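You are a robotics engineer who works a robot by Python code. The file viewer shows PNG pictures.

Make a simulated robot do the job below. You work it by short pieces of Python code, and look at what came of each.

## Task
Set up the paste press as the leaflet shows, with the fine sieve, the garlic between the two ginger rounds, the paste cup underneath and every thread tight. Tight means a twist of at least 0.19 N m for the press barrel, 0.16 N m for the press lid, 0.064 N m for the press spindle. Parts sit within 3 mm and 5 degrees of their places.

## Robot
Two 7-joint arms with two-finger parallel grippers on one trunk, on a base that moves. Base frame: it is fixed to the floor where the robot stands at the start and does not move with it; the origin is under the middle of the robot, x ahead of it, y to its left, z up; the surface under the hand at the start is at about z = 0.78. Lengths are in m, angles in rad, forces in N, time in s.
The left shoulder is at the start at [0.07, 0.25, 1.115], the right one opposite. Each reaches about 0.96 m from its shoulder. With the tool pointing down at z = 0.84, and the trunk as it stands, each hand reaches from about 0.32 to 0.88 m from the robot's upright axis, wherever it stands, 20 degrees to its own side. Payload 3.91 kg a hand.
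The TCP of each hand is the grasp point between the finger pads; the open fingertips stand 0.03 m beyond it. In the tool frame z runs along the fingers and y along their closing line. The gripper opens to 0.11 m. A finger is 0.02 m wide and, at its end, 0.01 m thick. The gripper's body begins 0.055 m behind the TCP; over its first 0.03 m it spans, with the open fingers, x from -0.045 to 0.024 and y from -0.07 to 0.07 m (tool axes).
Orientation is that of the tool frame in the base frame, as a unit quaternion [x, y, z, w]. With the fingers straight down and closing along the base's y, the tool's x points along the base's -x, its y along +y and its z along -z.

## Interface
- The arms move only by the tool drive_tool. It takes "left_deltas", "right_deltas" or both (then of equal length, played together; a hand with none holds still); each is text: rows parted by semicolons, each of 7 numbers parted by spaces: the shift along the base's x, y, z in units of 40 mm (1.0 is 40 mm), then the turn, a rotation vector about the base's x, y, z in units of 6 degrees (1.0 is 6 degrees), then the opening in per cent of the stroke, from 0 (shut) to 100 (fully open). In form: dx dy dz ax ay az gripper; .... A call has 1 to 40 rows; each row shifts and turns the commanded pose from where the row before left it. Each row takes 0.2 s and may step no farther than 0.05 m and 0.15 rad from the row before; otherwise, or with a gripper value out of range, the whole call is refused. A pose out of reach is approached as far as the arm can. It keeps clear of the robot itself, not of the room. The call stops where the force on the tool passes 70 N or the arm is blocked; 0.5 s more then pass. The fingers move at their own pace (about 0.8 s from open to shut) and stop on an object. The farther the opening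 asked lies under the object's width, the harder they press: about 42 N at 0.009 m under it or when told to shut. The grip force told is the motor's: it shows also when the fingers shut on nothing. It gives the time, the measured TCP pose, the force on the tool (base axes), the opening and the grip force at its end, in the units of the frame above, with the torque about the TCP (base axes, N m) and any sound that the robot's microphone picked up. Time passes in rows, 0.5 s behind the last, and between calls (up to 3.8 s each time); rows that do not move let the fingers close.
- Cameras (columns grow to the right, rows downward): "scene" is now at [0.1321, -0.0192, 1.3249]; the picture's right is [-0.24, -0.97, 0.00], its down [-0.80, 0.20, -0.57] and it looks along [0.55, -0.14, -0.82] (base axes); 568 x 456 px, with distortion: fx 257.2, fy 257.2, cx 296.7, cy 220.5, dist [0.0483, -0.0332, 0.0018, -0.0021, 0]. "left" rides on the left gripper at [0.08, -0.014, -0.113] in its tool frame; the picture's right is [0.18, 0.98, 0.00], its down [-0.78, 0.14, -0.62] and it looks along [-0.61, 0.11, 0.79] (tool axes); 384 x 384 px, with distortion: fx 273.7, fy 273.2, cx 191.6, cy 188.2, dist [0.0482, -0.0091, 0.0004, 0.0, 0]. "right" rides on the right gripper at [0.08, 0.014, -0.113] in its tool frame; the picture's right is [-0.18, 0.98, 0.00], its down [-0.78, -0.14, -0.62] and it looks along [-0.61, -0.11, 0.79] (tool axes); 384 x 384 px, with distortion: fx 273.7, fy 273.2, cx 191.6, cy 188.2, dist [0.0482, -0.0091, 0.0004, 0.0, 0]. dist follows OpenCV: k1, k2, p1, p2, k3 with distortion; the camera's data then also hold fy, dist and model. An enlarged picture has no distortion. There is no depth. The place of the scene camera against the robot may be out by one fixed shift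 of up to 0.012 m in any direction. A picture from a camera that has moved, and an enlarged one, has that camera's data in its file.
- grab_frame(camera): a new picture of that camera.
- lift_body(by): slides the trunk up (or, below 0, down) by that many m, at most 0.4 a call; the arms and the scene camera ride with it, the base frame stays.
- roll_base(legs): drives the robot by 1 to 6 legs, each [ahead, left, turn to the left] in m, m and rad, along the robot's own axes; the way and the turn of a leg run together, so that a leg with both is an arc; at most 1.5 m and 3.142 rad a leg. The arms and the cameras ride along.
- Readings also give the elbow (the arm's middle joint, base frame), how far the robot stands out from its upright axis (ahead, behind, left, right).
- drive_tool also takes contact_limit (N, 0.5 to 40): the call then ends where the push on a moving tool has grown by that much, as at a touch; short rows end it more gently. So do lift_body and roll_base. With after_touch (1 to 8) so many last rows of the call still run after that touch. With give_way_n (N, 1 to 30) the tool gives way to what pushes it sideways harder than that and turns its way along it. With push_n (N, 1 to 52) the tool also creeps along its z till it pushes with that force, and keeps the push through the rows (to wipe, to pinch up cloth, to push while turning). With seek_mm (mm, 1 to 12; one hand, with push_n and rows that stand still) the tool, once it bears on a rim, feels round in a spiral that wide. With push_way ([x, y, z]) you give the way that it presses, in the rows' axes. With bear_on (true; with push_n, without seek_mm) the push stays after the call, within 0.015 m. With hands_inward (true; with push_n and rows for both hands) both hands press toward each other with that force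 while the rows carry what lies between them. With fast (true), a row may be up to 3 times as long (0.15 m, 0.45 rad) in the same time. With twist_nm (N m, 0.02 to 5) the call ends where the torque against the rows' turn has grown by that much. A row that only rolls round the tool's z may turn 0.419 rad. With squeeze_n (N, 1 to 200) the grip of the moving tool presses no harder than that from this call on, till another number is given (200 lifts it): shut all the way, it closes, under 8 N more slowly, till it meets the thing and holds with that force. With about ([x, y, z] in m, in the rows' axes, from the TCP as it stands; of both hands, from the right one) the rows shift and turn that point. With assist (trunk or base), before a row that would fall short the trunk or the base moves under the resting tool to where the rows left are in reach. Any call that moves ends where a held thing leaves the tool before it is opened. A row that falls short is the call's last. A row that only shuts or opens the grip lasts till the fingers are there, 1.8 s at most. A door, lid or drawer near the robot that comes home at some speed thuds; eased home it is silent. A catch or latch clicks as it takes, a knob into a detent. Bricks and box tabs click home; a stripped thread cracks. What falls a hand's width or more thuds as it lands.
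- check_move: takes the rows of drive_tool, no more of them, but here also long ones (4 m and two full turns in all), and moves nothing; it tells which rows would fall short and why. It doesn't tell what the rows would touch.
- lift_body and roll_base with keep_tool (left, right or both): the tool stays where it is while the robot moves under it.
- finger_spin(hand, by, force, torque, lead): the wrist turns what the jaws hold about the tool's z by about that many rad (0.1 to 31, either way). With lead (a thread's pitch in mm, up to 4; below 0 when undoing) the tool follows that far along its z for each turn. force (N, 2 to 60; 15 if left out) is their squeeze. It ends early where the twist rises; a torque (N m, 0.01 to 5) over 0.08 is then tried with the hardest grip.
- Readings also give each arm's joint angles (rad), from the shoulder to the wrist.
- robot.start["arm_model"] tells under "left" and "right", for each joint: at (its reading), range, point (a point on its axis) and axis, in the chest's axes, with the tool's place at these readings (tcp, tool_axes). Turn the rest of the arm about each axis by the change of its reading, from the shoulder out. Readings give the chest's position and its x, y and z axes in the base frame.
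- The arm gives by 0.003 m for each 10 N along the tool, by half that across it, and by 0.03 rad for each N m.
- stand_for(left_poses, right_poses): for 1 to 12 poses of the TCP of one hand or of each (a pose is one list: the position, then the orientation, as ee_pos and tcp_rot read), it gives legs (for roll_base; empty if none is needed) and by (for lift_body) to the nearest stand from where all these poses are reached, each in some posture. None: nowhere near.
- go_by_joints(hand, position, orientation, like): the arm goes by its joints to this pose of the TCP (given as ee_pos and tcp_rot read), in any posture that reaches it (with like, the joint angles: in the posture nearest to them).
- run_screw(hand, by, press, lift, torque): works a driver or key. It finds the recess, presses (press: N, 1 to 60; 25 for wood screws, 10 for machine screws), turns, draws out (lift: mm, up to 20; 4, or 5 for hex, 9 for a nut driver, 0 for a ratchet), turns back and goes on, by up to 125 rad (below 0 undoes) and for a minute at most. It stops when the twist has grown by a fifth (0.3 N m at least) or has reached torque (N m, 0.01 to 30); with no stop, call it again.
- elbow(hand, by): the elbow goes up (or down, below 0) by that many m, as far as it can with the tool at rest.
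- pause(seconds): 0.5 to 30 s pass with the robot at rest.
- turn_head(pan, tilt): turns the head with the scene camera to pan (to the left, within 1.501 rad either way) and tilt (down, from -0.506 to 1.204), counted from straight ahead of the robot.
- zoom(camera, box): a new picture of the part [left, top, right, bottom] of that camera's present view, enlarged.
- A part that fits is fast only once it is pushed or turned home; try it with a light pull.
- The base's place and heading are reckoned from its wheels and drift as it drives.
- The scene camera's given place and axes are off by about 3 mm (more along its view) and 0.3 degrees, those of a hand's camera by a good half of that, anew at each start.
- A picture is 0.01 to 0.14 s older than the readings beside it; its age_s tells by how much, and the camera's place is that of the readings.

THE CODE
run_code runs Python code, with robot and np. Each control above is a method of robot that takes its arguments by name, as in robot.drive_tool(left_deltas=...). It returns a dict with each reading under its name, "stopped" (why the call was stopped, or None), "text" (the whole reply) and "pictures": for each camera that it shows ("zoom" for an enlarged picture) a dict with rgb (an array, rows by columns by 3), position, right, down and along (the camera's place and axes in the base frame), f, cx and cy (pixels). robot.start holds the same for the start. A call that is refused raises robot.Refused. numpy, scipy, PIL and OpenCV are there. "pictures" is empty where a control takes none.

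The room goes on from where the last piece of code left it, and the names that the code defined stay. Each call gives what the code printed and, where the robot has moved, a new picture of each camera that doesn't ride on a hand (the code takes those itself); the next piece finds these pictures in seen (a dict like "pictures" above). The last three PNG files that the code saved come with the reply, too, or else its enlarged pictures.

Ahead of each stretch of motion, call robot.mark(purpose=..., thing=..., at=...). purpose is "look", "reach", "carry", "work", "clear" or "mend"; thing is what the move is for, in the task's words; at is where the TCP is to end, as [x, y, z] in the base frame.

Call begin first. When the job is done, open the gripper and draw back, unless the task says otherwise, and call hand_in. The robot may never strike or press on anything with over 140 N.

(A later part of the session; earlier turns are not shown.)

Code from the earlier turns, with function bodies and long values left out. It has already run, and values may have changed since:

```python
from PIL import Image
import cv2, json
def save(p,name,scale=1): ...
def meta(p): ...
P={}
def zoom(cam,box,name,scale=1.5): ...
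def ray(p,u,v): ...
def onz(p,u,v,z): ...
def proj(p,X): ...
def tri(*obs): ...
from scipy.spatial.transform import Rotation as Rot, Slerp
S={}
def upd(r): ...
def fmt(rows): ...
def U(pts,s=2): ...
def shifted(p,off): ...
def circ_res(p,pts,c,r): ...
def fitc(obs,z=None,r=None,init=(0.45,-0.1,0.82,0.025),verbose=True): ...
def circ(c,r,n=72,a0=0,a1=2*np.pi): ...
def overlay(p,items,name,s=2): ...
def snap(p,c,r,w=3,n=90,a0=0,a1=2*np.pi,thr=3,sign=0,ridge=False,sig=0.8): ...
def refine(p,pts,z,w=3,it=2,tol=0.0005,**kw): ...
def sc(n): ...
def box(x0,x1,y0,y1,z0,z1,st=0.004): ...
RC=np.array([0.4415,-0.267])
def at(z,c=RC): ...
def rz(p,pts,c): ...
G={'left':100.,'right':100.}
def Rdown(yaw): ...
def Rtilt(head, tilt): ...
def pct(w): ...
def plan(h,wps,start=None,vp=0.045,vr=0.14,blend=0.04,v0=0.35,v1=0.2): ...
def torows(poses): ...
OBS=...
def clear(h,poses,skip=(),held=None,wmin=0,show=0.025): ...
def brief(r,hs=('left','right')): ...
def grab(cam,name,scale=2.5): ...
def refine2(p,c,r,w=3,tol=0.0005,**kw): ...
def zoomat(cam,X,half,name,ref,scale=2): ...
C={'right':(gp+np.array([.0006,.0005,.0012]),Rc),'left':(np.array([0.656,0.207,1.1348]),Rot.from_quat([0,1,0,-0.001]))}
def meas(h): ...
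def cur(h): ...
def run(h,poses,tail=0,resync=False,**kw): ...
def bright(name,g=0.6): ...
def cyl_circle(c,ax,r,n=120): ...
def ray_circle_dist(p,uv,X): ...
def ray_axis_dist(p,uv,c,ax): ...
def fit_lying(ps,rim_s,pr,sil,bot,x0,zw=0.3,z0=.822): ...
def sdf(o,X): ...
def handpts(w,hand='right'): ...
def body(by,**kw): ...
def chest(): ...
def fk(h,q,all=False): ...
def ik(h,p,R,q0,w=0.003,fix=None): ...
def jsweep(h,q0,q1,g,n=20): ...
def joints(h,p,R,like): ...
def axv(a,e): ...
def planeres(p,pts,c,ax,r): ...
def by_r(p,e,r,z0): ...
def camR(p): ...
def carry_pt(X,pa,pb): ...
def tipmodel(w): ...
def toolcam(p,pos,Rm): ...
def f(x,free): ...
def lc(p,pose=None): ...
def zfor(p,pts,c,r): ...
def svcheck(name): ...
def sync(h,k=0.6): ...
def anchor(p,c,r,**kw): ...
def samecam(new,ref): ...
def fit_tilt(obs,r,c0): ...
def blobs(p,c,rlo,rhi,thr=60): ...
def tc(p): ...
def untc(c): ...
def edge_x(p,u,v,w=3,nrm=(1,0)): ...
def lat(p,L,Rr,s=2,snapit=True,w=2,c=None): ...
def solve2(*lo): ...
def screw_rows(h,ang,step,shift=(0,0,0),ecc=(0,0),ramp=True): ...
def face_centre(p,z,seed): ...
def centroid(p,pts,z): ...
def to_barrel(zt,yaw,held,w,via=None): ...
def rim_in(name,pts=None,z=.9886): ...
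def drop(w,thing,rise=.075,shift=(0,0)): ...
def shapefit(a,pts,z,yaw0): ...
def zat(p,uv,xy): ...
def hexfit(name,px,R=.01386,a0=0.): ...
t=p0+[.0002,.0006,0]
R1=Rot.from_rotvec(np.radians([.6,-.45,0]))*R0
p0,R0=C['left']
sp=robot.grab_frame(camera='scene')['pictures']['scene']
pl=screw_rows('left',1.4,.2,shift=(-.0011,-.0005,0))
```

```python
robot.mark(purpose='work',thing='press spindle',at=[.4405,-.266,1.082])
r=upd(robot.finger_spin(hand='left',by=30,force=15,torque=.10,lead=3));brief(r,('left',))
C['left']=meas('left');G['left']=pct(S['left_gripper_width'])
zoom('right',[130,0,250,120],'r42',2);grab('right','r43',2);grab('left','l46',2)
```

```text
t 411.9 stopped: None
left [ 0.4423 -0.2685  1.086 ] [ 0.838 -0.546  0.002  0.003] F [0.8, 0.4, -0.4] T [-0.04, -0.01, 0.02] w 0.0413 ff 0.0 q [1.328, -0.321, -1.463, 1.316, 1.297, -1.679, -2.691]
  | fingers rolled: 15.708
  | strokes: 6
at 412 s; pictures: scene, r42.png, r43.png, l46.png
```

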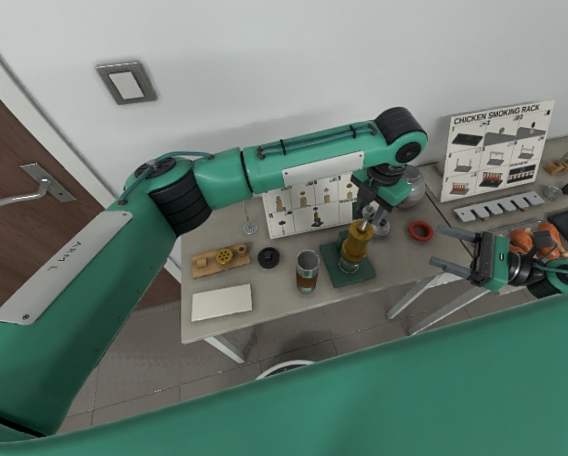

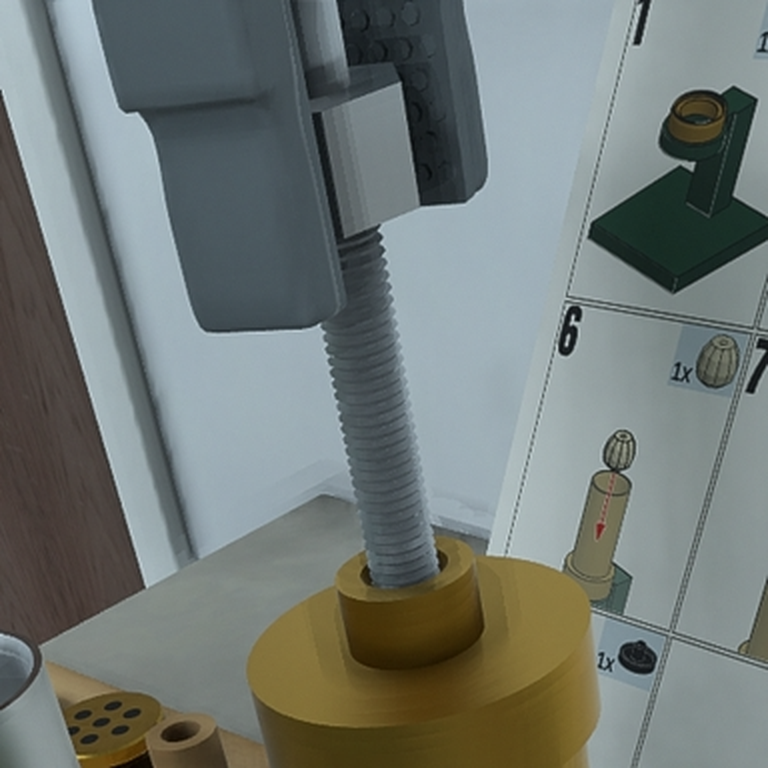

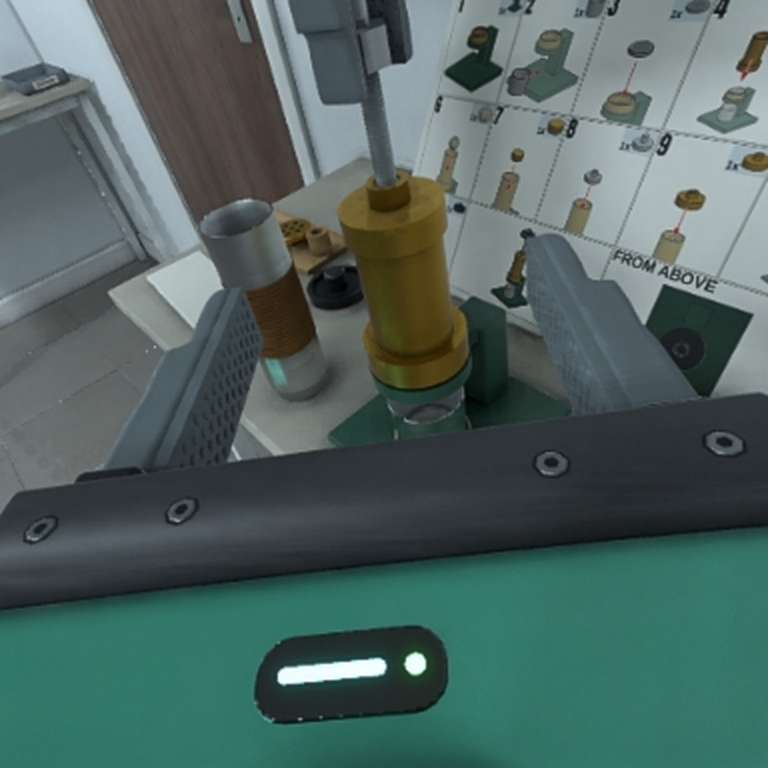

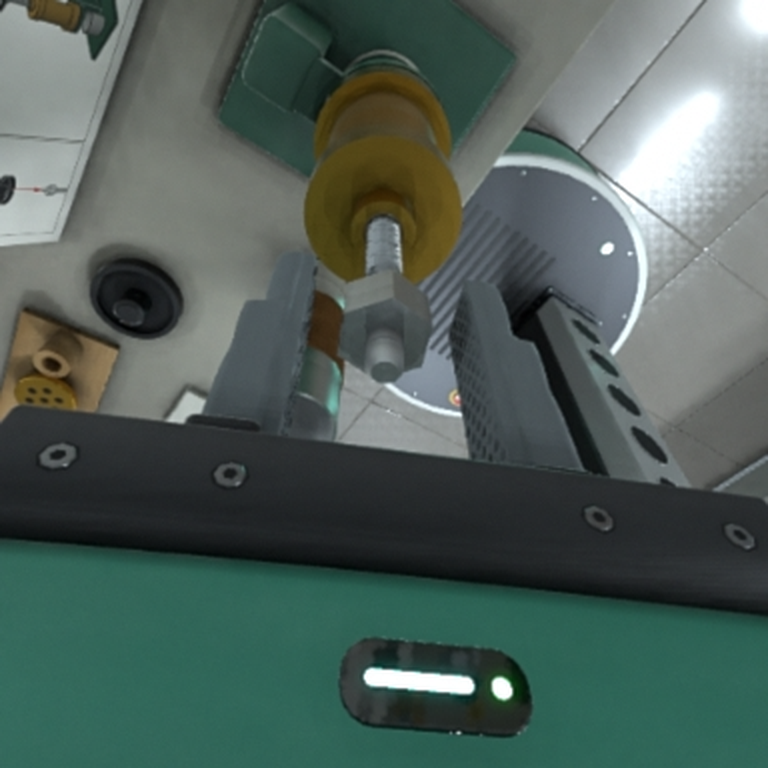

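```python
robot.mark(purpose='work',thing='press spindle',at=[.4415,-.267,1.081])
r=upd(robot.finger_spin(hand='left',by=16,force=15,torque=.10,lead=3));brief(r,('left',))
C['left']=meas('left');G['left']=pct(S['left_gripper_width'])
zoom('right',[130,0,250,120],'r44',2);grab('left','l47',2)
```

```text
t 452.0 stopped: the twist at the wrist rose to the torque asked for
left [ 0.4431 -0.2664  1.083 ] [ 0.996 -0.087  0.003  0.004] F [-0.9, 0.3, 0.2] T [0.01, 0.0, 0.03] w 0.0413 ff 0.1 q [1.222, -0.332, -1.365, 1.318, 1.157, -1.775, -1.745]
  | fingers rolled: 4.8
  | strokes: 5
  | stopped: the twist at the wrist rose to the torque asked for
at 452 s; pictures: scene, r44.png, l47.png
```

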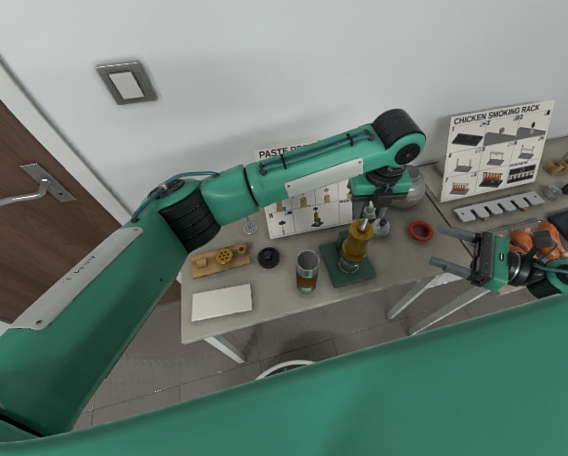

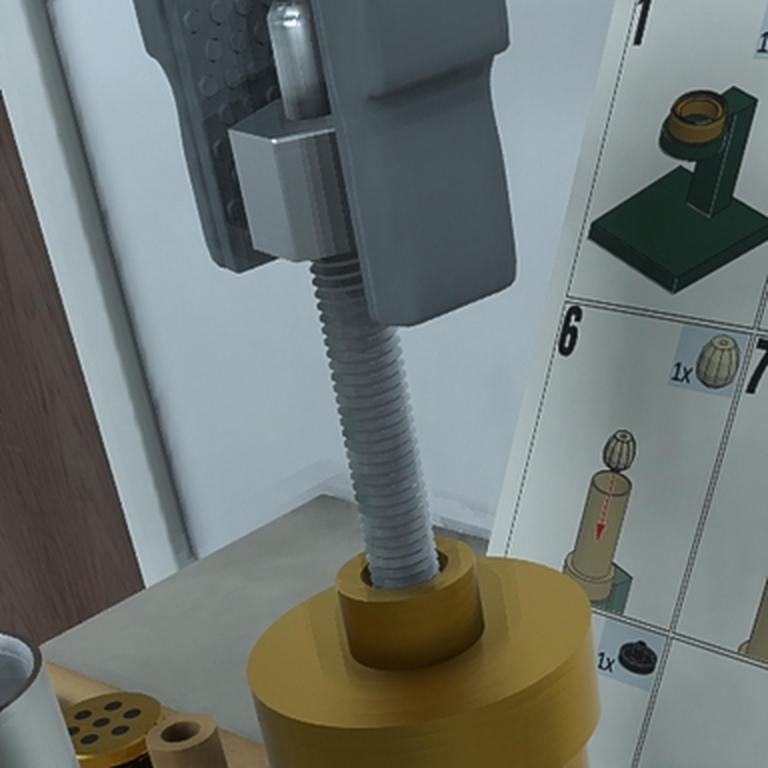

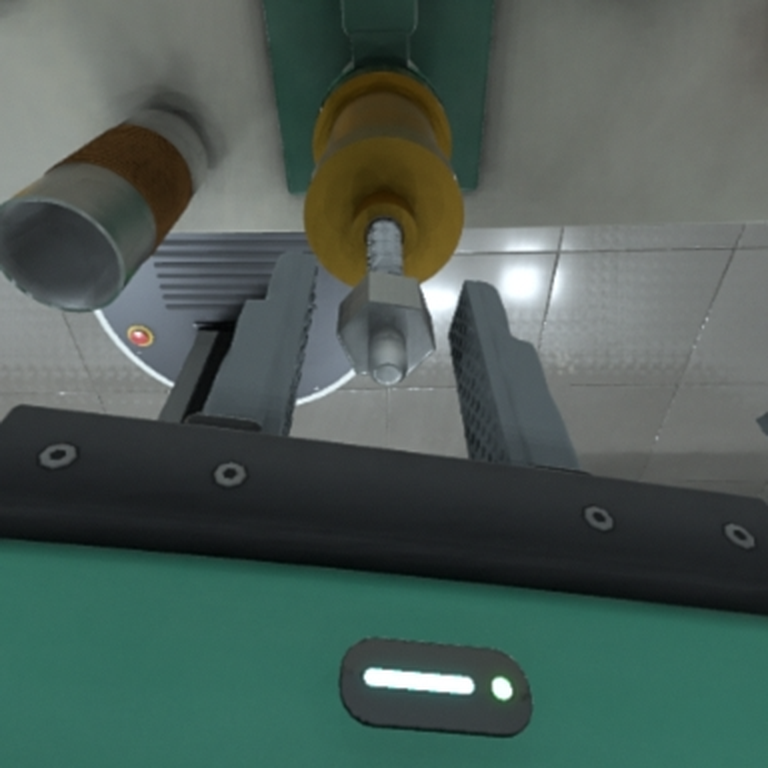

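```python
OBS['sp2']=('c',.4415,-.267,.014,1.0,1.089)
p0,R0=C['left'];y0=np.degrees(np.arctan2(*(-R0.apply([1,0,0]))[[1,0]]));print(y0, np.degrees((R0*Rdown(y0).inv()).as_rotvec()))
for yaw in [0,-20,-40,-60,-75,-90,-105]:
    X=np.array([.528,-.022,.818]);ps=[(X+[0,0,.2],Rdown(yaw),pct(.04)),(X,Rdown(yaw),pct(.04))]
    print(yaw,end=' ');clear('left',ps,show=.07,skip=('wheel','table','board'))
sp=robot.grab_frame(camera='scene')['pictures']['scene'];zoomat('scene',[.528,-.022,.795],20,'s28',sp)
zoom('right',[140,115,200,175],'r45',2)
```

```text
170.01726206484193 [-0.48663531 -0.30265084 -0.00142439]
0 rows 1 clear: {'tumbler': (np.float64(27.4), 0, 'cam'), 'spindle': (np.float64(36.5), 0, 'fing'), 'leaflet': (np.float64(50.2), 0, 'green')}
-20 rows 1 clear: {'tumbler': (np.float64(55.8), 0, 'green'), 'spindle': (np.float64(36.9), 0, 'fing'), 'leaflet': (np.float64(49.9), 0, 'green')}
-40 rows 1 clear: {'tumbler': (np.float64(57.6), 0, 'green'), 'plunger': (np.float64(66.0), 0, 'green'), 'spindle': (np.float64(35.8), 0, 'fing'), 'leaflet': (np.float64(45.4), 0, 'green')}
-60 rows 1 clear: {'tumbler': (np.float64(59.1), 0, 'green'), 'plunger': (np.float64(67.2), 0, 'green'), 'spindle': (np.float64(39.1), 0, 'fing'), 'leaflet': (np.float64(37.0), 0, 'green')}
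-75 rows 1 clear: {'tumbler': (np.float64(54.9), 0, 'green'), 'spindle': (np.float64(45.7), 0, 'fing'), 'leaflet': (np.float64(30.7), 0, 'body')}
-90 rows 1 clear: {'tumbler': (np.float64(58.3), 0, 'green'), 'plunger': (np.float64(65.5), 0, 'green'), 'spindle': (np.float64(54.5), 0, 'fing'), 'leaflet': (np.float64(34.0), 0, 'body')}
-105 rows 1 clear: {'tumbler': (np.float64(68.4), 0, 'green'), 'plunger': (np.float64(66.0), 0, 'green'), 'spindle': (np.float64(61.5), 0, 'fing'), 'leaflet': (np.float64(34.9), 0, 'body')}
at 452 s; pictures: s28.png, r45.png
```

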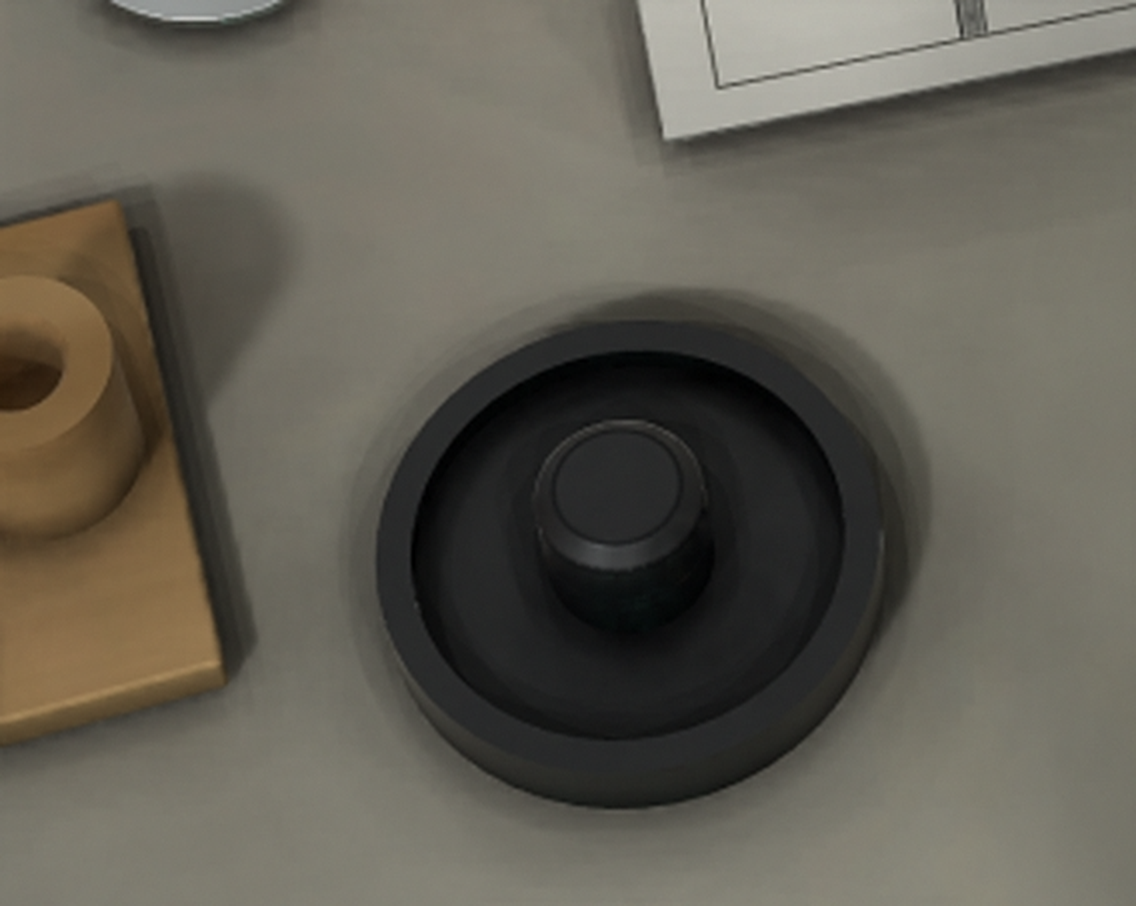

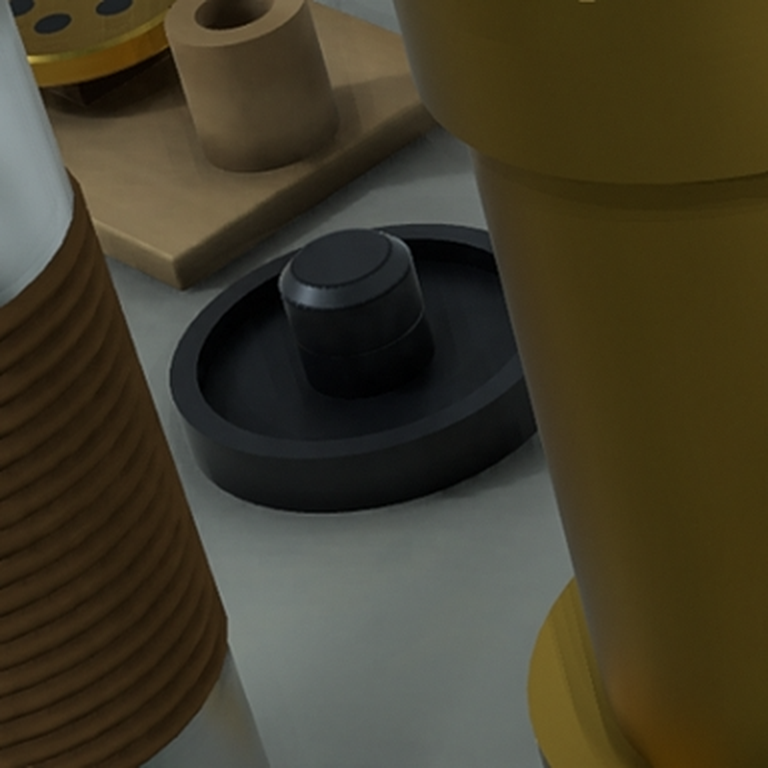

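```python
a=P['r45']
ck=zat(a,U([(341,258)])[0],(.528,-.022));print('knob top',ck)
d=np.array([.528,-.022])-np.array(a['position'])[:2];d/=np.linalg.norm(d)
for n,uv,rr in(('chamfer low',(352,306),.012),('seam',(365,350),.012),('knob foot',(376,394),.012),('rim top',(392,447),.036),('rim foot',(405,500),.036)):
    print(n,np.round(zat(a,U([uv])[0],np.array([.528,-.022])-rr*d),4))
s_=sc('s28')
fitc([(s_,U([(377,560),(410,440),(500,355),(640,320),(770,355),(855,440),(878,520),(850,630),(760,730),(620,768),(490,735),(400,650)]))],z=.792)
fitc([(s_,U([(413,555),(440,455),(520,382),(640,351),(750,380),(822,450),(845,525),(820,615),(745,700),(620,740),(505,712),(435,640)]))],z=.792)
C['left']=(p0,R0);hover=np.array([.528,-.0225,.868])
pl=plan('left',[(p0+[0,0,.07],Rdown(-182),None,.025),(np.array([.485,-.13,1.14]),Rdown(-110),None,.08),(hover+[0,0,.13],Rdown(-45),pct(.04),.07),(hover,Rdown(-40),None)],vp=.044,vr=.145)
clear('left',pl,show=.06);print(robot.check_move(left_deltas=fmt(torows(pl)))['text'])
for q in pl:print(np.round(q[0],4),end=' ')
```

```text
knob top [ 0.52873723 -0.02240286  0.80575176]
chamfer low [ 0.5226 -0.0327  0.8031]
seam [ 0.5227 -0.0328  0.7938]
knob foot [ 0.5224 -0.0326  0.7843]
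rim top [ 0.5111 -0.0538  0.7888]
rim foot [ 0.5108 -0.0536  0.7773]
c [ 0.5288 -0.0219  0.792 ] r 0.0358 rms mm 0.28
c [ 0.5283 -0.0219  0.792 ] r 0.0309 rms mm 0.2
rows 22 clear: {'tumbler': (np.float64(57.2), 21, 'green'), 'table': (np.float64(58.0), 21, 'tip'), 'spindle': (np.float64(48.5), 21, 'tip'), 'leaflet': (np.float64(57.4), 21, 'green'), 'board': (np.float64(59.1), 21, 'tip'), 'wheel': (np.float64(31.0), 21, 'tip'), 'boss': (np.float64(54.6), 0, 'tip'), 'sp2': (np.float64(5.2), 1, 'tip')}
every row is in reach
[ 0.4431 -0.2664  1.083 ] [ 0.4431 -0.2664  1.1071] [ 0.4439 -0.2638  1.1447] [ 0.4482 -0.2499  1.1514] [ 0.453  -0.2342  1.1499] [ 0.4578 -0.2185  1.1484] [ 0.4626 -0.2028  1.1469] [ 0.4674 -0.1872  1.1454] [ 0.4723 -0.1715  1.1439] [ 0.4771 -0.156   1.1406] [ 0.4822 -0.1409  1.1342] [ 0.4873 -0.1262  1.1248] [ 0.4925 -0.1118  1.1125] [ 0.4979 -0.0978  1.0971] [ 0.5034 -0.0841  1.0793] [ 0.5088 -0.0704  1.0613] [ 0.5143 -0.0567  1.0432] [ 0.5197 -0.0432  1.0224] [ 0.5248 -0.0304  0.9914] [ 0.5278 -0.023   0.9484] [ 0.528  -0.0225  0.9096] [ 0.528  -0.0225  0.8828] [ 0.528  -0.0225  0.868 ]
at 452 s; pictures: scene
```

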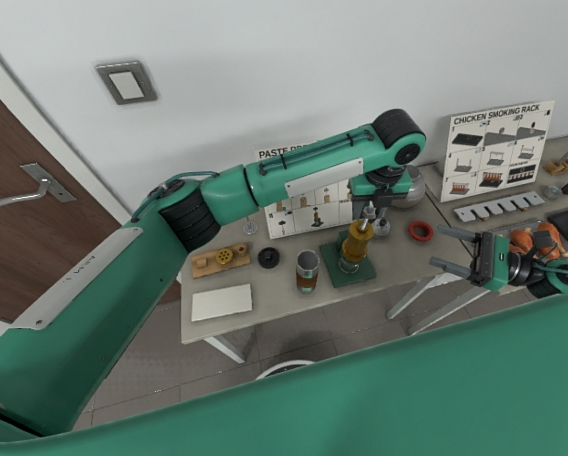

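```python
robot.mark(purpose='reach',thing='hand wheel',at=list(map(float,hover)))
r=run('left',pl);sync('left')
zoom('left',[130,50,260,180],'l48',2);bright(P['l48'],'l48b.png') if False else None
im=np.asarray(P['l48']['rgb']).astype(float);Image.fromarray(cv2.resize((255*(im/255)**.55).astype(np.uint8),None,fx=2,fy=2,interpolation=cv2.INTER_CUBIC)).save('l48.png')
zoom('right',[130,0,250,120],'r46',2)
sp=robot.grab_frame(camera='scene')['pictures']['scene'];zoomat('scene',[.4415,-.267,1.045],30,'s29',sp)
```

```text
t 456.8 stopped: None
left [ 0.5263 -0.0223  0.868 ] [ 0.339  0.941  0.002 -0.002] F [0.2, -0.2, 0.0] T [-0.04, 0.02, 0.01] w 0.0401 ff 0.1 q [1.007, 0.234, -1.529, 1.489, 1.026, -1.443, 0.588]
  | left joints allow a turn about the tool's z of: [3.665, -2.967]
  err mm [-1.7  0.2  0. ] deg [0.29 0.14 0.38]
at 457 s; pictures: scene, l48.png, r46.png, s29.png
```

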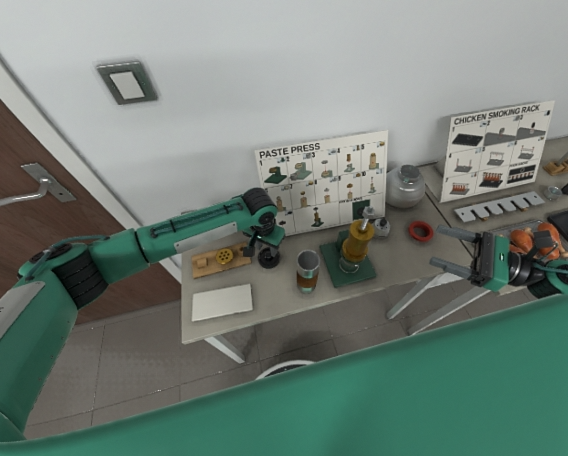

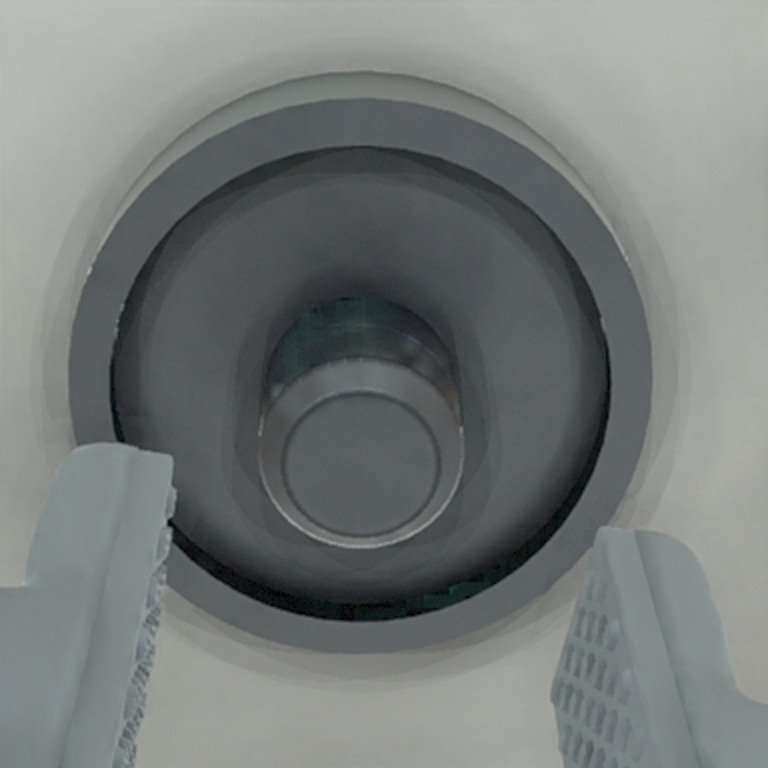

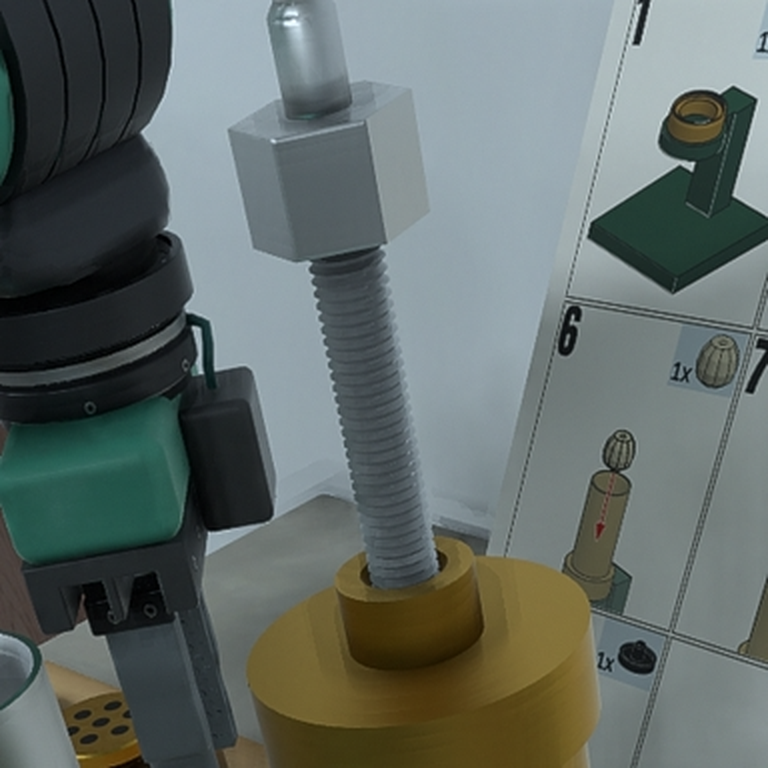

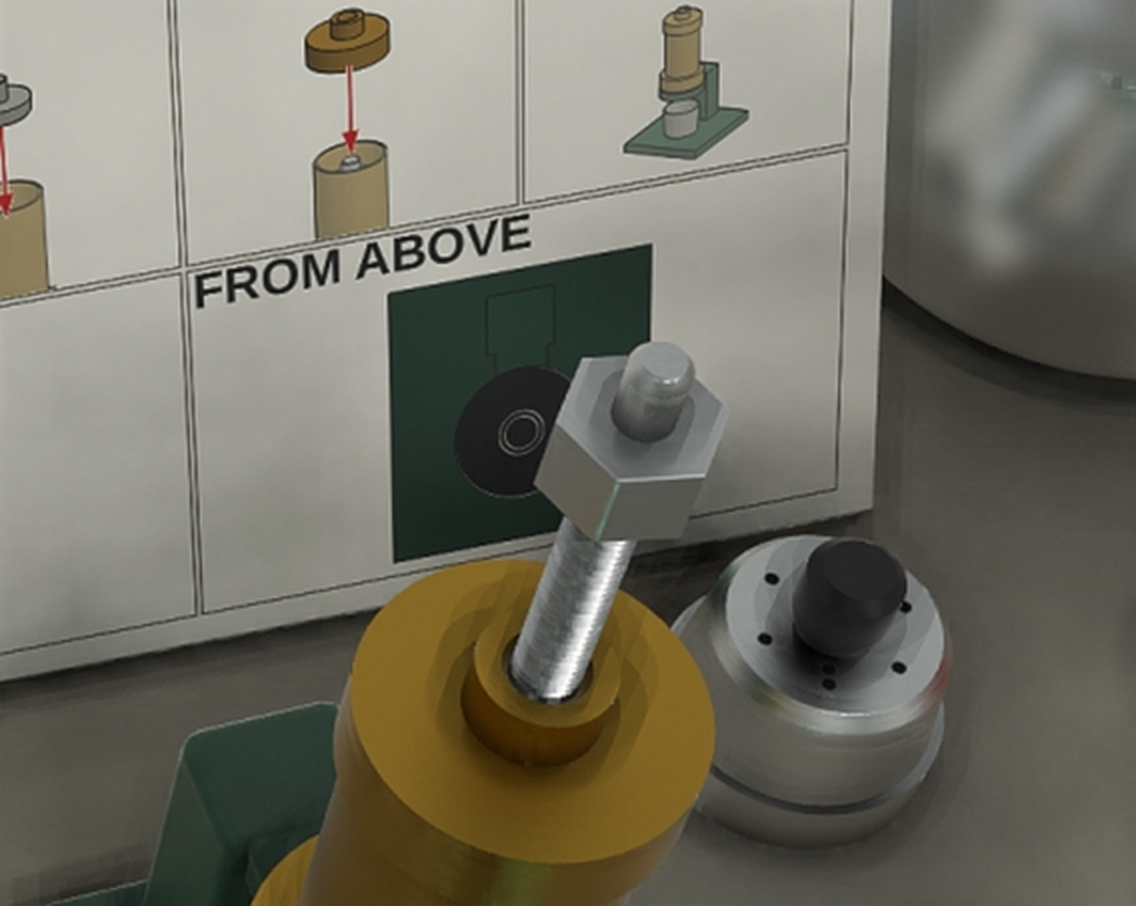

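```python
a=lc(P['l48'])
inner=[(110,380),(135,275),(210,195),(360,146),(500,190),(580,270),(610,380),(590,480),(510,575),(360,621),(230,585)]
outer=[(69,375),(95,260),(190,155),(360,98),(520,150),(620,255),(652,380),(628,495),(520,612),(360,653),(220,620)]
knob=[(258,450),(285,388),(360,356),(435,385),(464,450),(435,520),(360,548),(287,520)]
fitc([(a,U(outer))],r=.036,init=(0,0,.792,.036));fitc([(a,U(inner))],r=.031,init=(0,0,.792,.031))
for z in(.790,.792):fitc([(a,U(outer))],z=z)
for z in(.803,.805):fitc([(a,U(knob))],z=z)
fitc([(a,U([(283,465),(305,412),(362,391),(420,414),(441,465),(418,517),(362,538),(305,516)]))],z=.8065)
print(C['left'][0])
b=P['r46'];print('right');B=lat(b,[(339,605),(346,635)],[(479,580),(483,612)]);Pn=lat(b,[(271,45),(280,88)],[(338,35),(347,80)],w=2)
print('hex top z',zat(b,U([(319,107)])[0],RC[:2]),'boss z',zat(b,U([(406,568)])[0],RC[:2]))
s_=sc('s29');Ps=lat(s_,[(622,385),(615,405)],[(692,385),(682,415)],snapit=False)
cb,_=fitc([(s_,U([(474,655),(490,620),(620,680),(603,713),(550,727),(495,703)]))],z=1.0066);print('boss lateral',1000*(cb[:2]-RC[:2])@Ps[0],'pin top',zat(s_,U([(662,361)])[0],cb[:2]))
```

```text
c [ 0.5289 -0.0245  0.7914] r 0.036 rms mm 0.22
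c [ 0.5288 -0.0246  0.7908] r 0.031 rms mm 0.13
c [ 0.5294 -0.0248  0.79  ] r 0.0363 rms mm 0.22
c [ 0.5286 -0.0244  0.792 ] r 0.0359 rms mm 0.22
c [ 0.5296 -0.0249  0.803 ] r 0.0123 rms mm 0.05
c [ 0.5288 -0.0245  0.805 ] r 0.0122 rms mm 0.05
c [ 0.5293 -0.0247  0.8065] r 0.0093 rms mm 0.05
[ 0.52698 -0.02238  0.868  ]
right
  az 53 off -0.29 r 11.94
  az 53 off -0.04 r 4.88
hex top z [ 0.44162955 -0.26709678  1.07509772] boss z [ 0.44204252 -0.26740683  1.005848  ]
  az -39 off 0.47 r 4.84
c [ 0.4409 -0.2654  1.0066] r 0.0122 rms mm 0.08
boss lateral 0.9051570860792609 pin top [ 0.44103054 -0.26520575  1.08919845]
at 457 s; pictures: none, as the robot has not moved
```

```python
g=np.array([.5288,-.0244,.8195])
robot.mark(purpose='reach',thing='hand wheel',at=list(map(float,g)))
pl=plan('left',[(g+[0,0,.025],None,pct(.034),.01),(g,None,pct(.033))],vp=.016,v1=.1)
r=run('left',pl,tail=1);sync('left',.5)
def gam(n,g_=.55,s=2):
    im=np.asarray(P[n]['rgb']).astype(float);Image.fromarray(cv2.resize((255*(im/255)**g_).astype(np.uint8),None,fx=s,fy=s,interpolation=cv2.INTER_CUBIC)).save(n+'.png')
zoom('left',[110,60,280,230],'l49',2);gam('l49')
```

```text
t 458.3 stopped: None
left [ 0.5284 -0.0232  0.8196] [ 0.339  0.941  0.002 -0.002] F [0.8, 0.1, 0.1] T [0.02, 0.03, 0.03] w 0.0332 ff 0.1 q [0.951, 0.204, -1.55, 1.381, 0.986, -1.365, 0.541]
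  | left joints allow a turn about the tool's z of: [3.665, -2.967]
  err mm [-0.4  1.2  0.1] deg [0.29 0.14 0.38]
at 458 s; pictures: scene, l49.png
```

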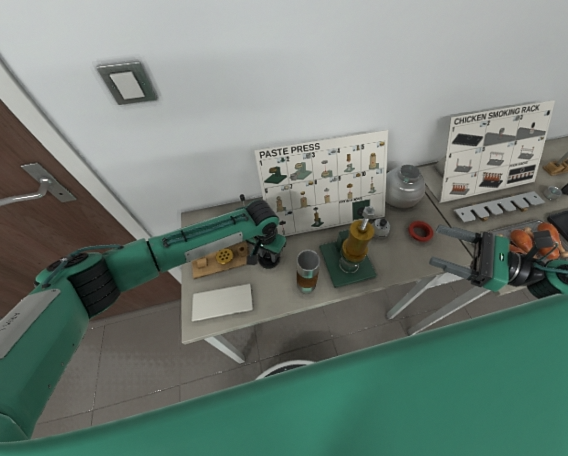

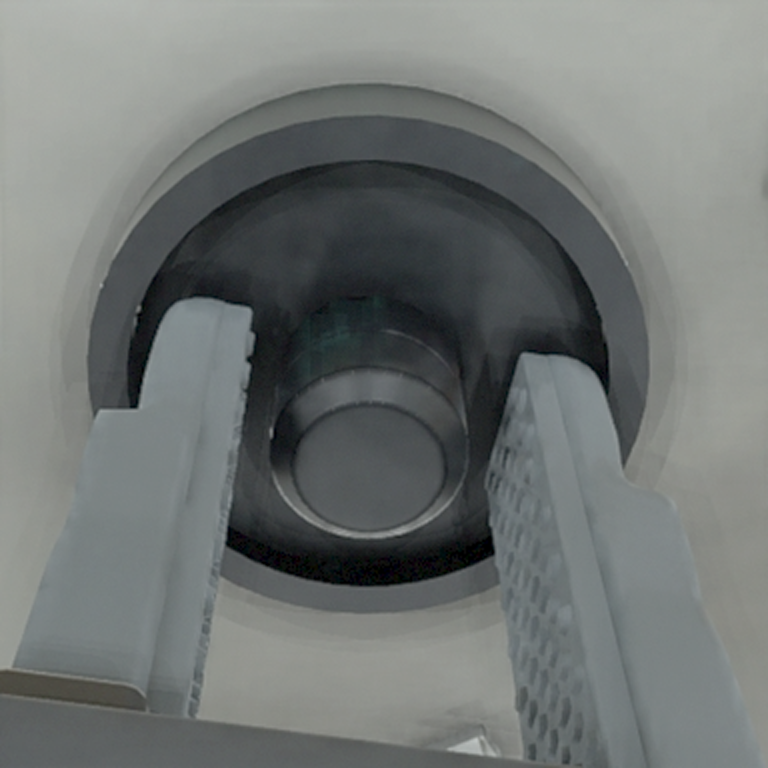

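```python
t=tc(P['l49'])
outer=[(87,370),(112,268),(200,168),(370,116),(530,168),(620,268),(649,370),(635,450),(480,595),(370,612),(250,592)]
c,_=fitc([(t,U(outer))],r=.036,init=(0,0,-.028,.036));print('rim in tool',untc(c))
ck,_=fitc([(t,U([(271,455),(297,395),(370,367),(442,395),(468,455),(440,513),(370,538),(298,512)]))],r=.012,init=(0,0,-.015,.012));print('knob',untc(ck))
e=untc(c);p0,R0=C['left'];g=p0+R0.apply([e[0],e[1],0])*.8
robot.mark(purpose='reach',thing='hand wheel',at=list(map(float,g)))
r=run('left',[(p0,R0,G['left']),(g,R0,pct(.029)),(g,R0,0.)],squeeze_n=35);sync('left',.5)
zoom('left',[110,60,280,230],'l50',2);gam('l50')
```

```text
c [ 0.0003  0.0008 -0.0282] r 0.036 rms mm 0.28
rim in tool [ 0.00027702 -0.00080747  0.02818163]
c [ 0.0006  0.0007 -0.0141] r 0.012 rms mm 0.08
knob [ 0.00064192 -0.00074269  0.01414848]
t 459.3 stopped: None
left [ 0.5284 -0.0234  0.8197] [ 0.339  0.941  0.002 -0.003] F [-0.5, -0.5, 0.1] T [-0.03, 0.0, 0.0] w 0.0233 ff 32.6 q [0.951, 0.201, -1.55, 1.381, 0.986, -1.368, 0.543]
  | left joints allow a turn about the tool's z of: [3.665, -2.967]
  err mm [0.4 0.8 0.1] deg [0.33 0.24 0.38]
at 459 s; pictures: scene, l50.png
```

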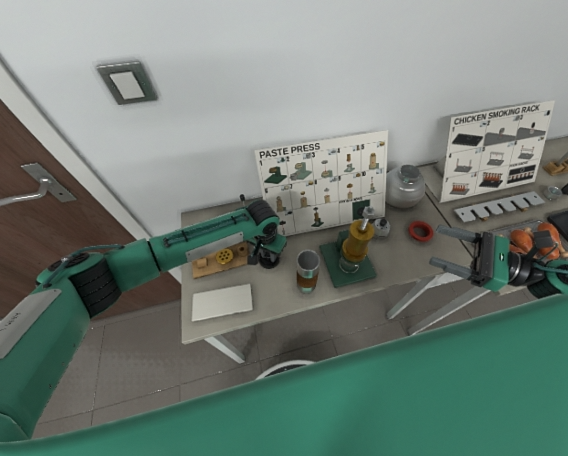

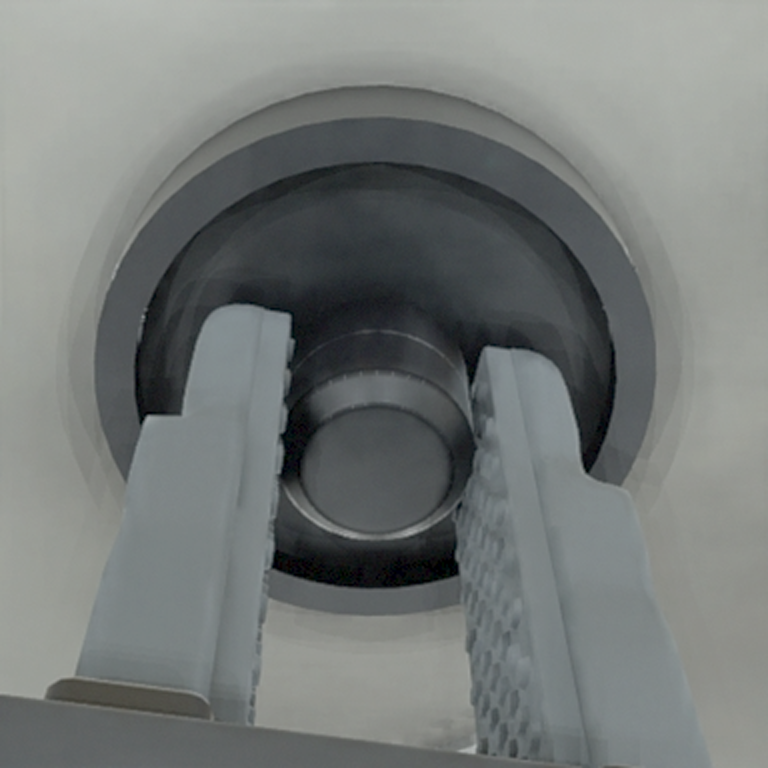

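```python
p0,R0=C['left'];held=np.concatenate([circ((0,0,z),.036,24) for z in(.028,.04)]+[np.array([[0,0,.04]])])
tp=np.array([.4417,-.2666,1.136])
pl=plan('left',[(p0+[0,0,.20],Rdown(-35),None,.10),(np.array([.48,-.13,1.17]),Rdown(-5),None,.08),(tp+[.001,.003,.035],Rdown(15),None,.025),(tp,Rdown(15),None)],vp=.042,v1=.1)
clear('left',pl[1:],held=held,wmin=.023,show=.05,skip=('wheel',));print(robot.check_move(left_deltas=fmt(torows(pl)))['text'])
for q in pl:print(np.round(q[0],4),end=' ')
```

```text
rows 14 clear: {'table': (np.float64(35.1), 0, 'held'), 'spindle': (np.float64(38.9), 0, 'held'), 'leaflet': (np.float64(42.8), 0, 'held'), 'board': (np.float64(37.0), 0, 'held'), 'sp2': (np.float64(7.0), 13, 'held')}
every row is in reach
[ 0.5282 -0.0238  0.8196] [ 0.5282 -0.0238  0.8425] [ 0.5282 -0.0238  0.8807] [ 0.5282 -0.0238  0.9223] [ 0.5269 -0.0265  0.9638] [ 0.5234 -0.0345  1.0044] [ 0.5172 -0.048   1.0432] [ 0.5087 -0.0667  1.0793] [ 0.4984 -0.0895  1.1125] [ 0.4871 -0.117   1.1415] [ 0.4751 -0.1511  1.1618] [ 0.4633 -0.1899  1.1703] [ 0.4522 -0.2294  1.1707] [ 0.4438 -0.2596  1.1653] [ 0.442  -0.2658  1.1458] [ 0.4417 -0.2666  1.136 ]
at 459 s; pictures: scene
```

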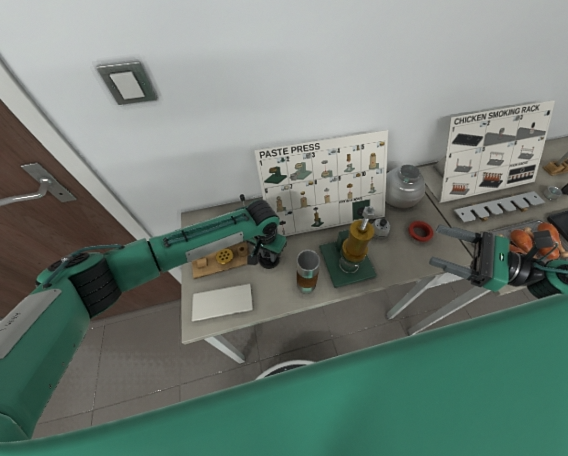

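```python
robot.mark(purpose='carry',thing='hand wheel',at=list(map(float,tp)))
r=run('left',pl);sync('left')
zoom('left',[110,30,280,200],'l51',2);gam('l51',.7);zoom('right',[100,0,220,120],'r47',2)
sp=robot.grab_frame(camera='scene')['pictures']['scene'];zoomat('scene',[.4415,-.267,1.065],36,'s30',sp)
```

```text
t 462.9 stopped: None
left [ 0.4407 -0.27    1.1349] [-0.132  0.991  0.001 -0.001] F [-0.5, 0.2, -0.3] T [-0.01, 0.01, 0.01] w 0.0233 ff 31.9 q [1.475, -0.326, -1.475, 1.312, 1.45, -1.669, 1.894]
  | left joints allow a turn about the tool's z of: [4.887, -1.047]
  err mm [-1.  -3.4 -1.1] deg [0.1  0.13 0.17]
at 463 s; pictures: scene, l51.png, r47.png, s30.png
```

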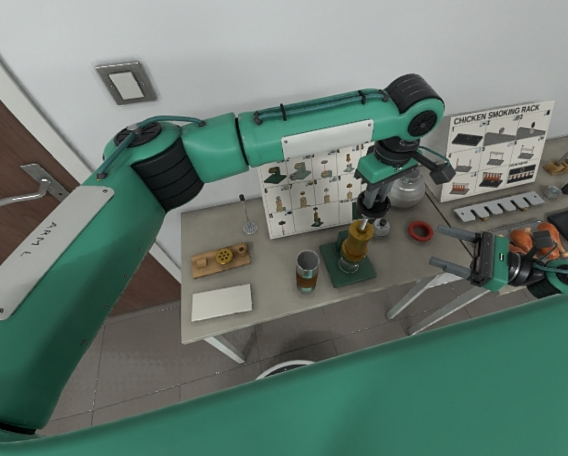

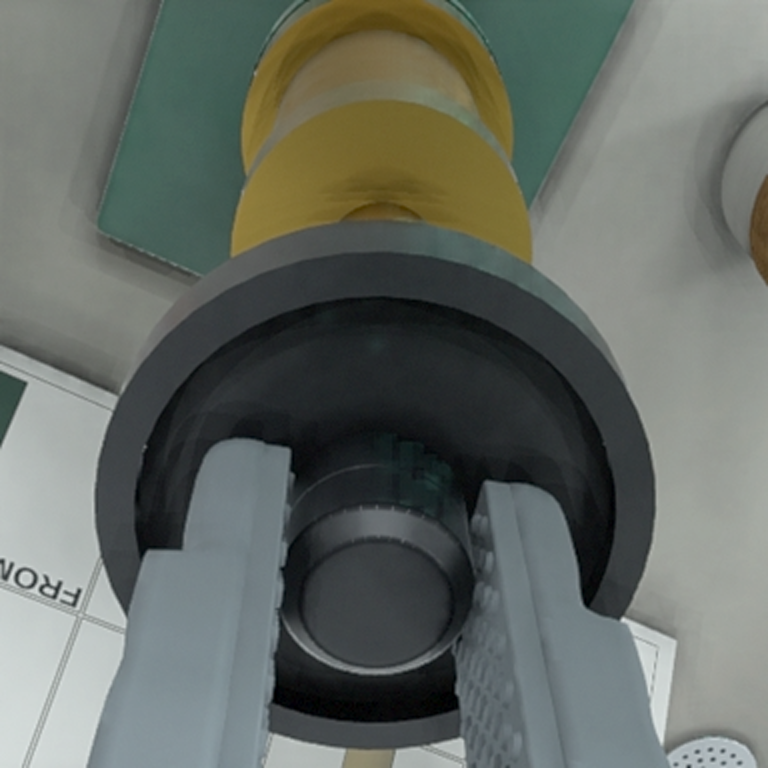

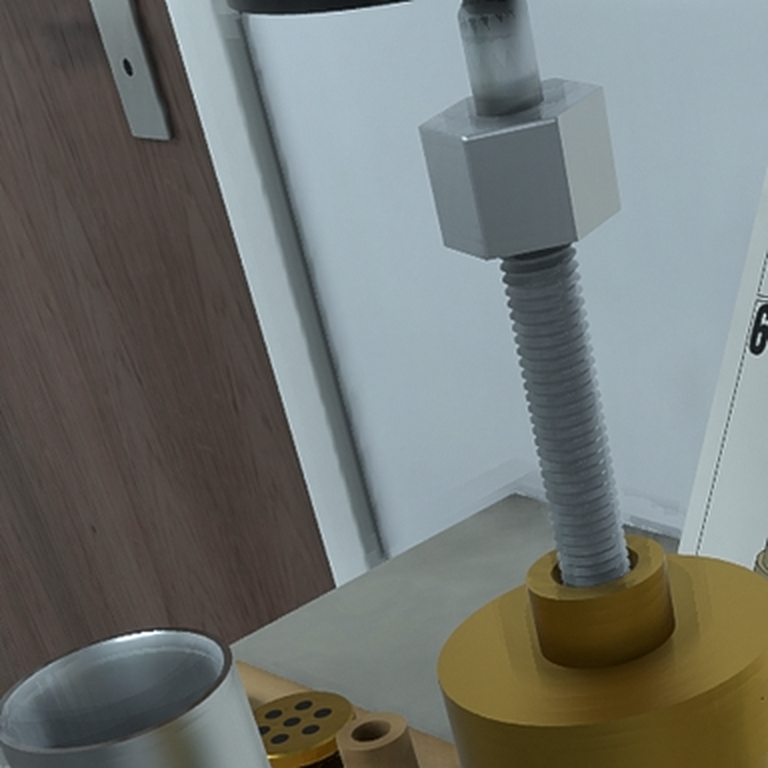

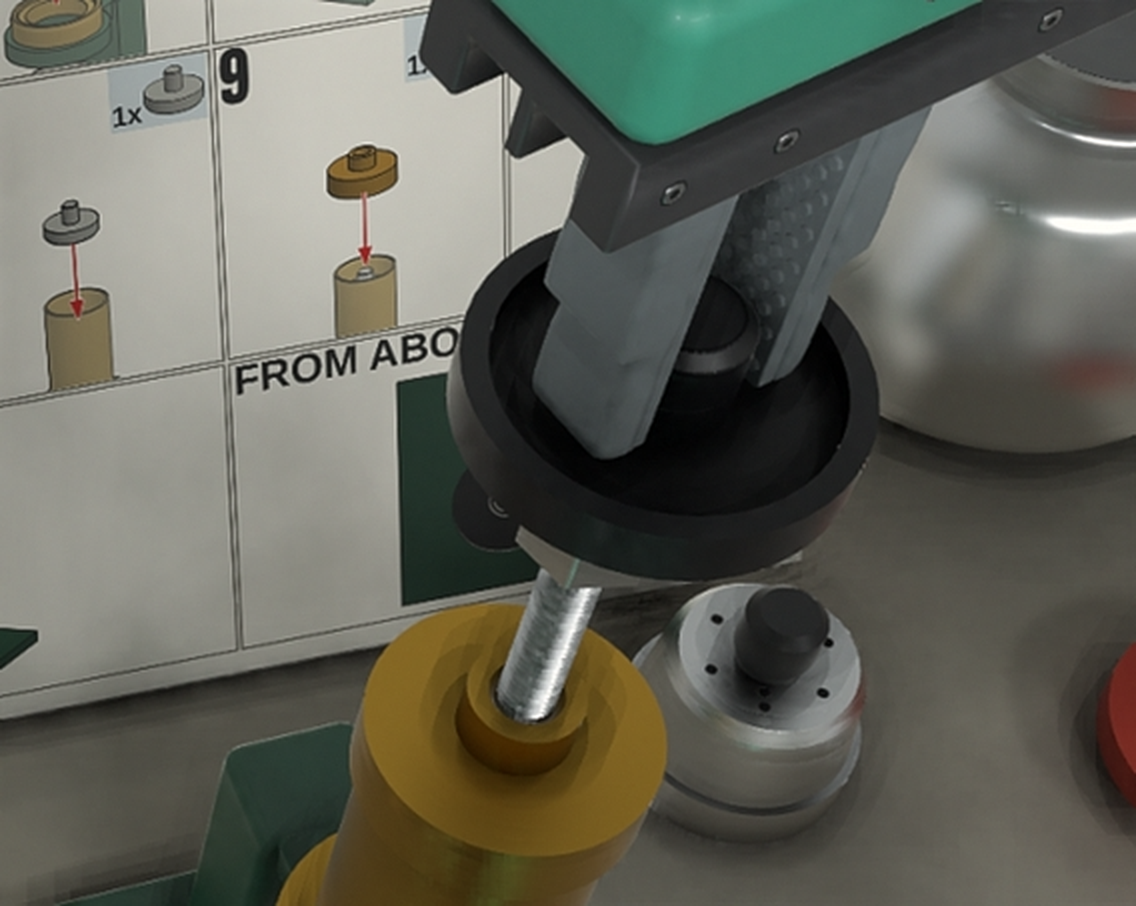

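```python
s_=sc('s30')
wp=[(461,350),(478,290),(520,247),(858,335),(879,400),(862,470),(800,522),(710,541),(620,528),(530,475),(478,410)]
cw,rw=fitc([(s_,U(wp))],z=1.107);cw,rw,e=refine2(s_,cw,.036,w=2)
lp=[(364,715),(380,655),(430,615),(490,604),(620,650),(655,700),(666,755),(645,810),(590,846),(530,855),(460,838),(395,785)]
cl,rl=fitc([(s_,U(lp))],z=.9926);cl,rl,e=refine2(s_,cl,.031,w=2)
n=np.array([.626,.780]);print('scene lateral wheel-lid',1000*(cw-cl)[:2]@n,'minus pin offset -0.4')
for nm,pose in(('nominal',C['left']),('measured',meas('left'))):
    a=lc(P['l51'],pose)
    c1,_=fitc([(a,U([(95,500),(120,400),(205,302),(375,252),(535,302),(625,402),(655,505),(640,590),(455,738),(370,748),(285,738)]))],r=.036,init=(0,0,1.107,.036))
    l_=[(232,250),(245,190),(295,128),(380,100),(465,128),(518,190),(532,250)]
    c2,r2=fitc([(a,U(l_))],z=pose[0][2]-(1.1349-.9926));c2,r2,e=refine2(a,c2,r2,w=2)
    print(nm,'wheel-lid',np.round(1000*(c1-c2)[:2],2))
# the same measure when the spindle sat in the hole
a=lc(P['l47'],(np.array([.4431,-.2664,1.083]),Rot.from_quat([.996,-.087,.003,.004])))
c2,r2=fitc([(a,U([(305,215),(325,162),(383,138),(443,162),(464,215),(447,262),(325,262)]))],z=.9926);print('pin',onz(a,*U([(388,372)])[0],1.0885))
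```

```text
c [ 0.4406 -0.2696  1.107 ] r 0.0361 rms mm 0.31
52 pts c [ 0.4409 -0.2695  1.107 ] r 0.0362 rms 0.08
c [ 0.442  -0.2664  0.9926] r 0.0305 rms mm 0.25
80 pts c [ 0.4419 -0.2662  0.9926] r 0.0307 rms 0.13
scene lateral wheel-lid -3.2325081438660708 minus pin offset -0.4
c [ 0.4408 -0.2688  1.1072] r 0.036 rms mm 0.3
c [ 0.4421 -0.2657  0.993 ] r 0.0304 rms mm 0.14
44 pts c [ 0.442  -0.2658  0.993 ] r 0.0306 rms 0.11
nominal wheel-lid [-1.25 -3.  ]
c [ 0.4403 -0.2701  1.1068] r 0.036 rms mm 0.3
c [ 0.4414 -0.2669  0.9926] r 0.0304 rms mm 0.14
43 pts c [ 0.4413 -0.2669  0.9926] r 0.0306 rms 0.10
measured wheel-lid [-0.99 -3.19]
c [ 0.4423 -0.2671  0.9926] r 0.0303 rms mm 0.36
pin [ 0.44217383 -0.26666561  1.0885    ]
at 463 s; pictures: none, as the robot has not moved
```

```python
p0,R0=C['left'];t=p0+[.0009,.0026,0]
robot.mark(purpose='carry',thing='hand wheel',at=[.4417,-.2668,1.114])
pl=[(p0,R0,0.)]+[(np.array([t[0],t[1],z]),R0,0.) for z in [1.134,1.132,1.130,1.1283,1.1266,1.125,1.1232,1.1214,1.1196,1.1178,1.116,1.1145,1.113,1.1115,1.11]]
r=run('left',pl,contact_limit=4)
zoom('left',[110,30,280,200],'l52',2);gam('l52',.7);zoom('right',[100,0,220,120],'r48',2)
sp=robot.grab_frame(camera='scene')['pictures']['scene'];zoomat('scene',[.4415,-.267,1.065],36,'s31',sp)
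```

```text
t 465.2 stopped: stopped in row 9 (left hand): the force on the tool changed by as much as was asked; the commanded pose now lies on the row's line, as far along as the tool got
left [ 0.4428 -0.2656  1.1269] [-0.132  0.991  0.    -0.001] F [0.0, -1.9, -0.4] T [-0.1, -0.01, 0.0] w 0.0233 ff 32.2 q [1.459, -0.314, -1.496, 1.325, 1.442, -1.646, 1.894]
  | left joints allow a turn about the tool's z of: [4.887, -1.047]
  | stopped in row 9 (left hand): the force on the tool changed by as much as was asked; the commanded pose now lies on the row's line, as far along as the tool got
  err mm [ 0.8  0.4 16.9] deg [-0.01  0.11  0.17]
at 465 s; pictures: scene, l52.png, r48.png, s31.png
```

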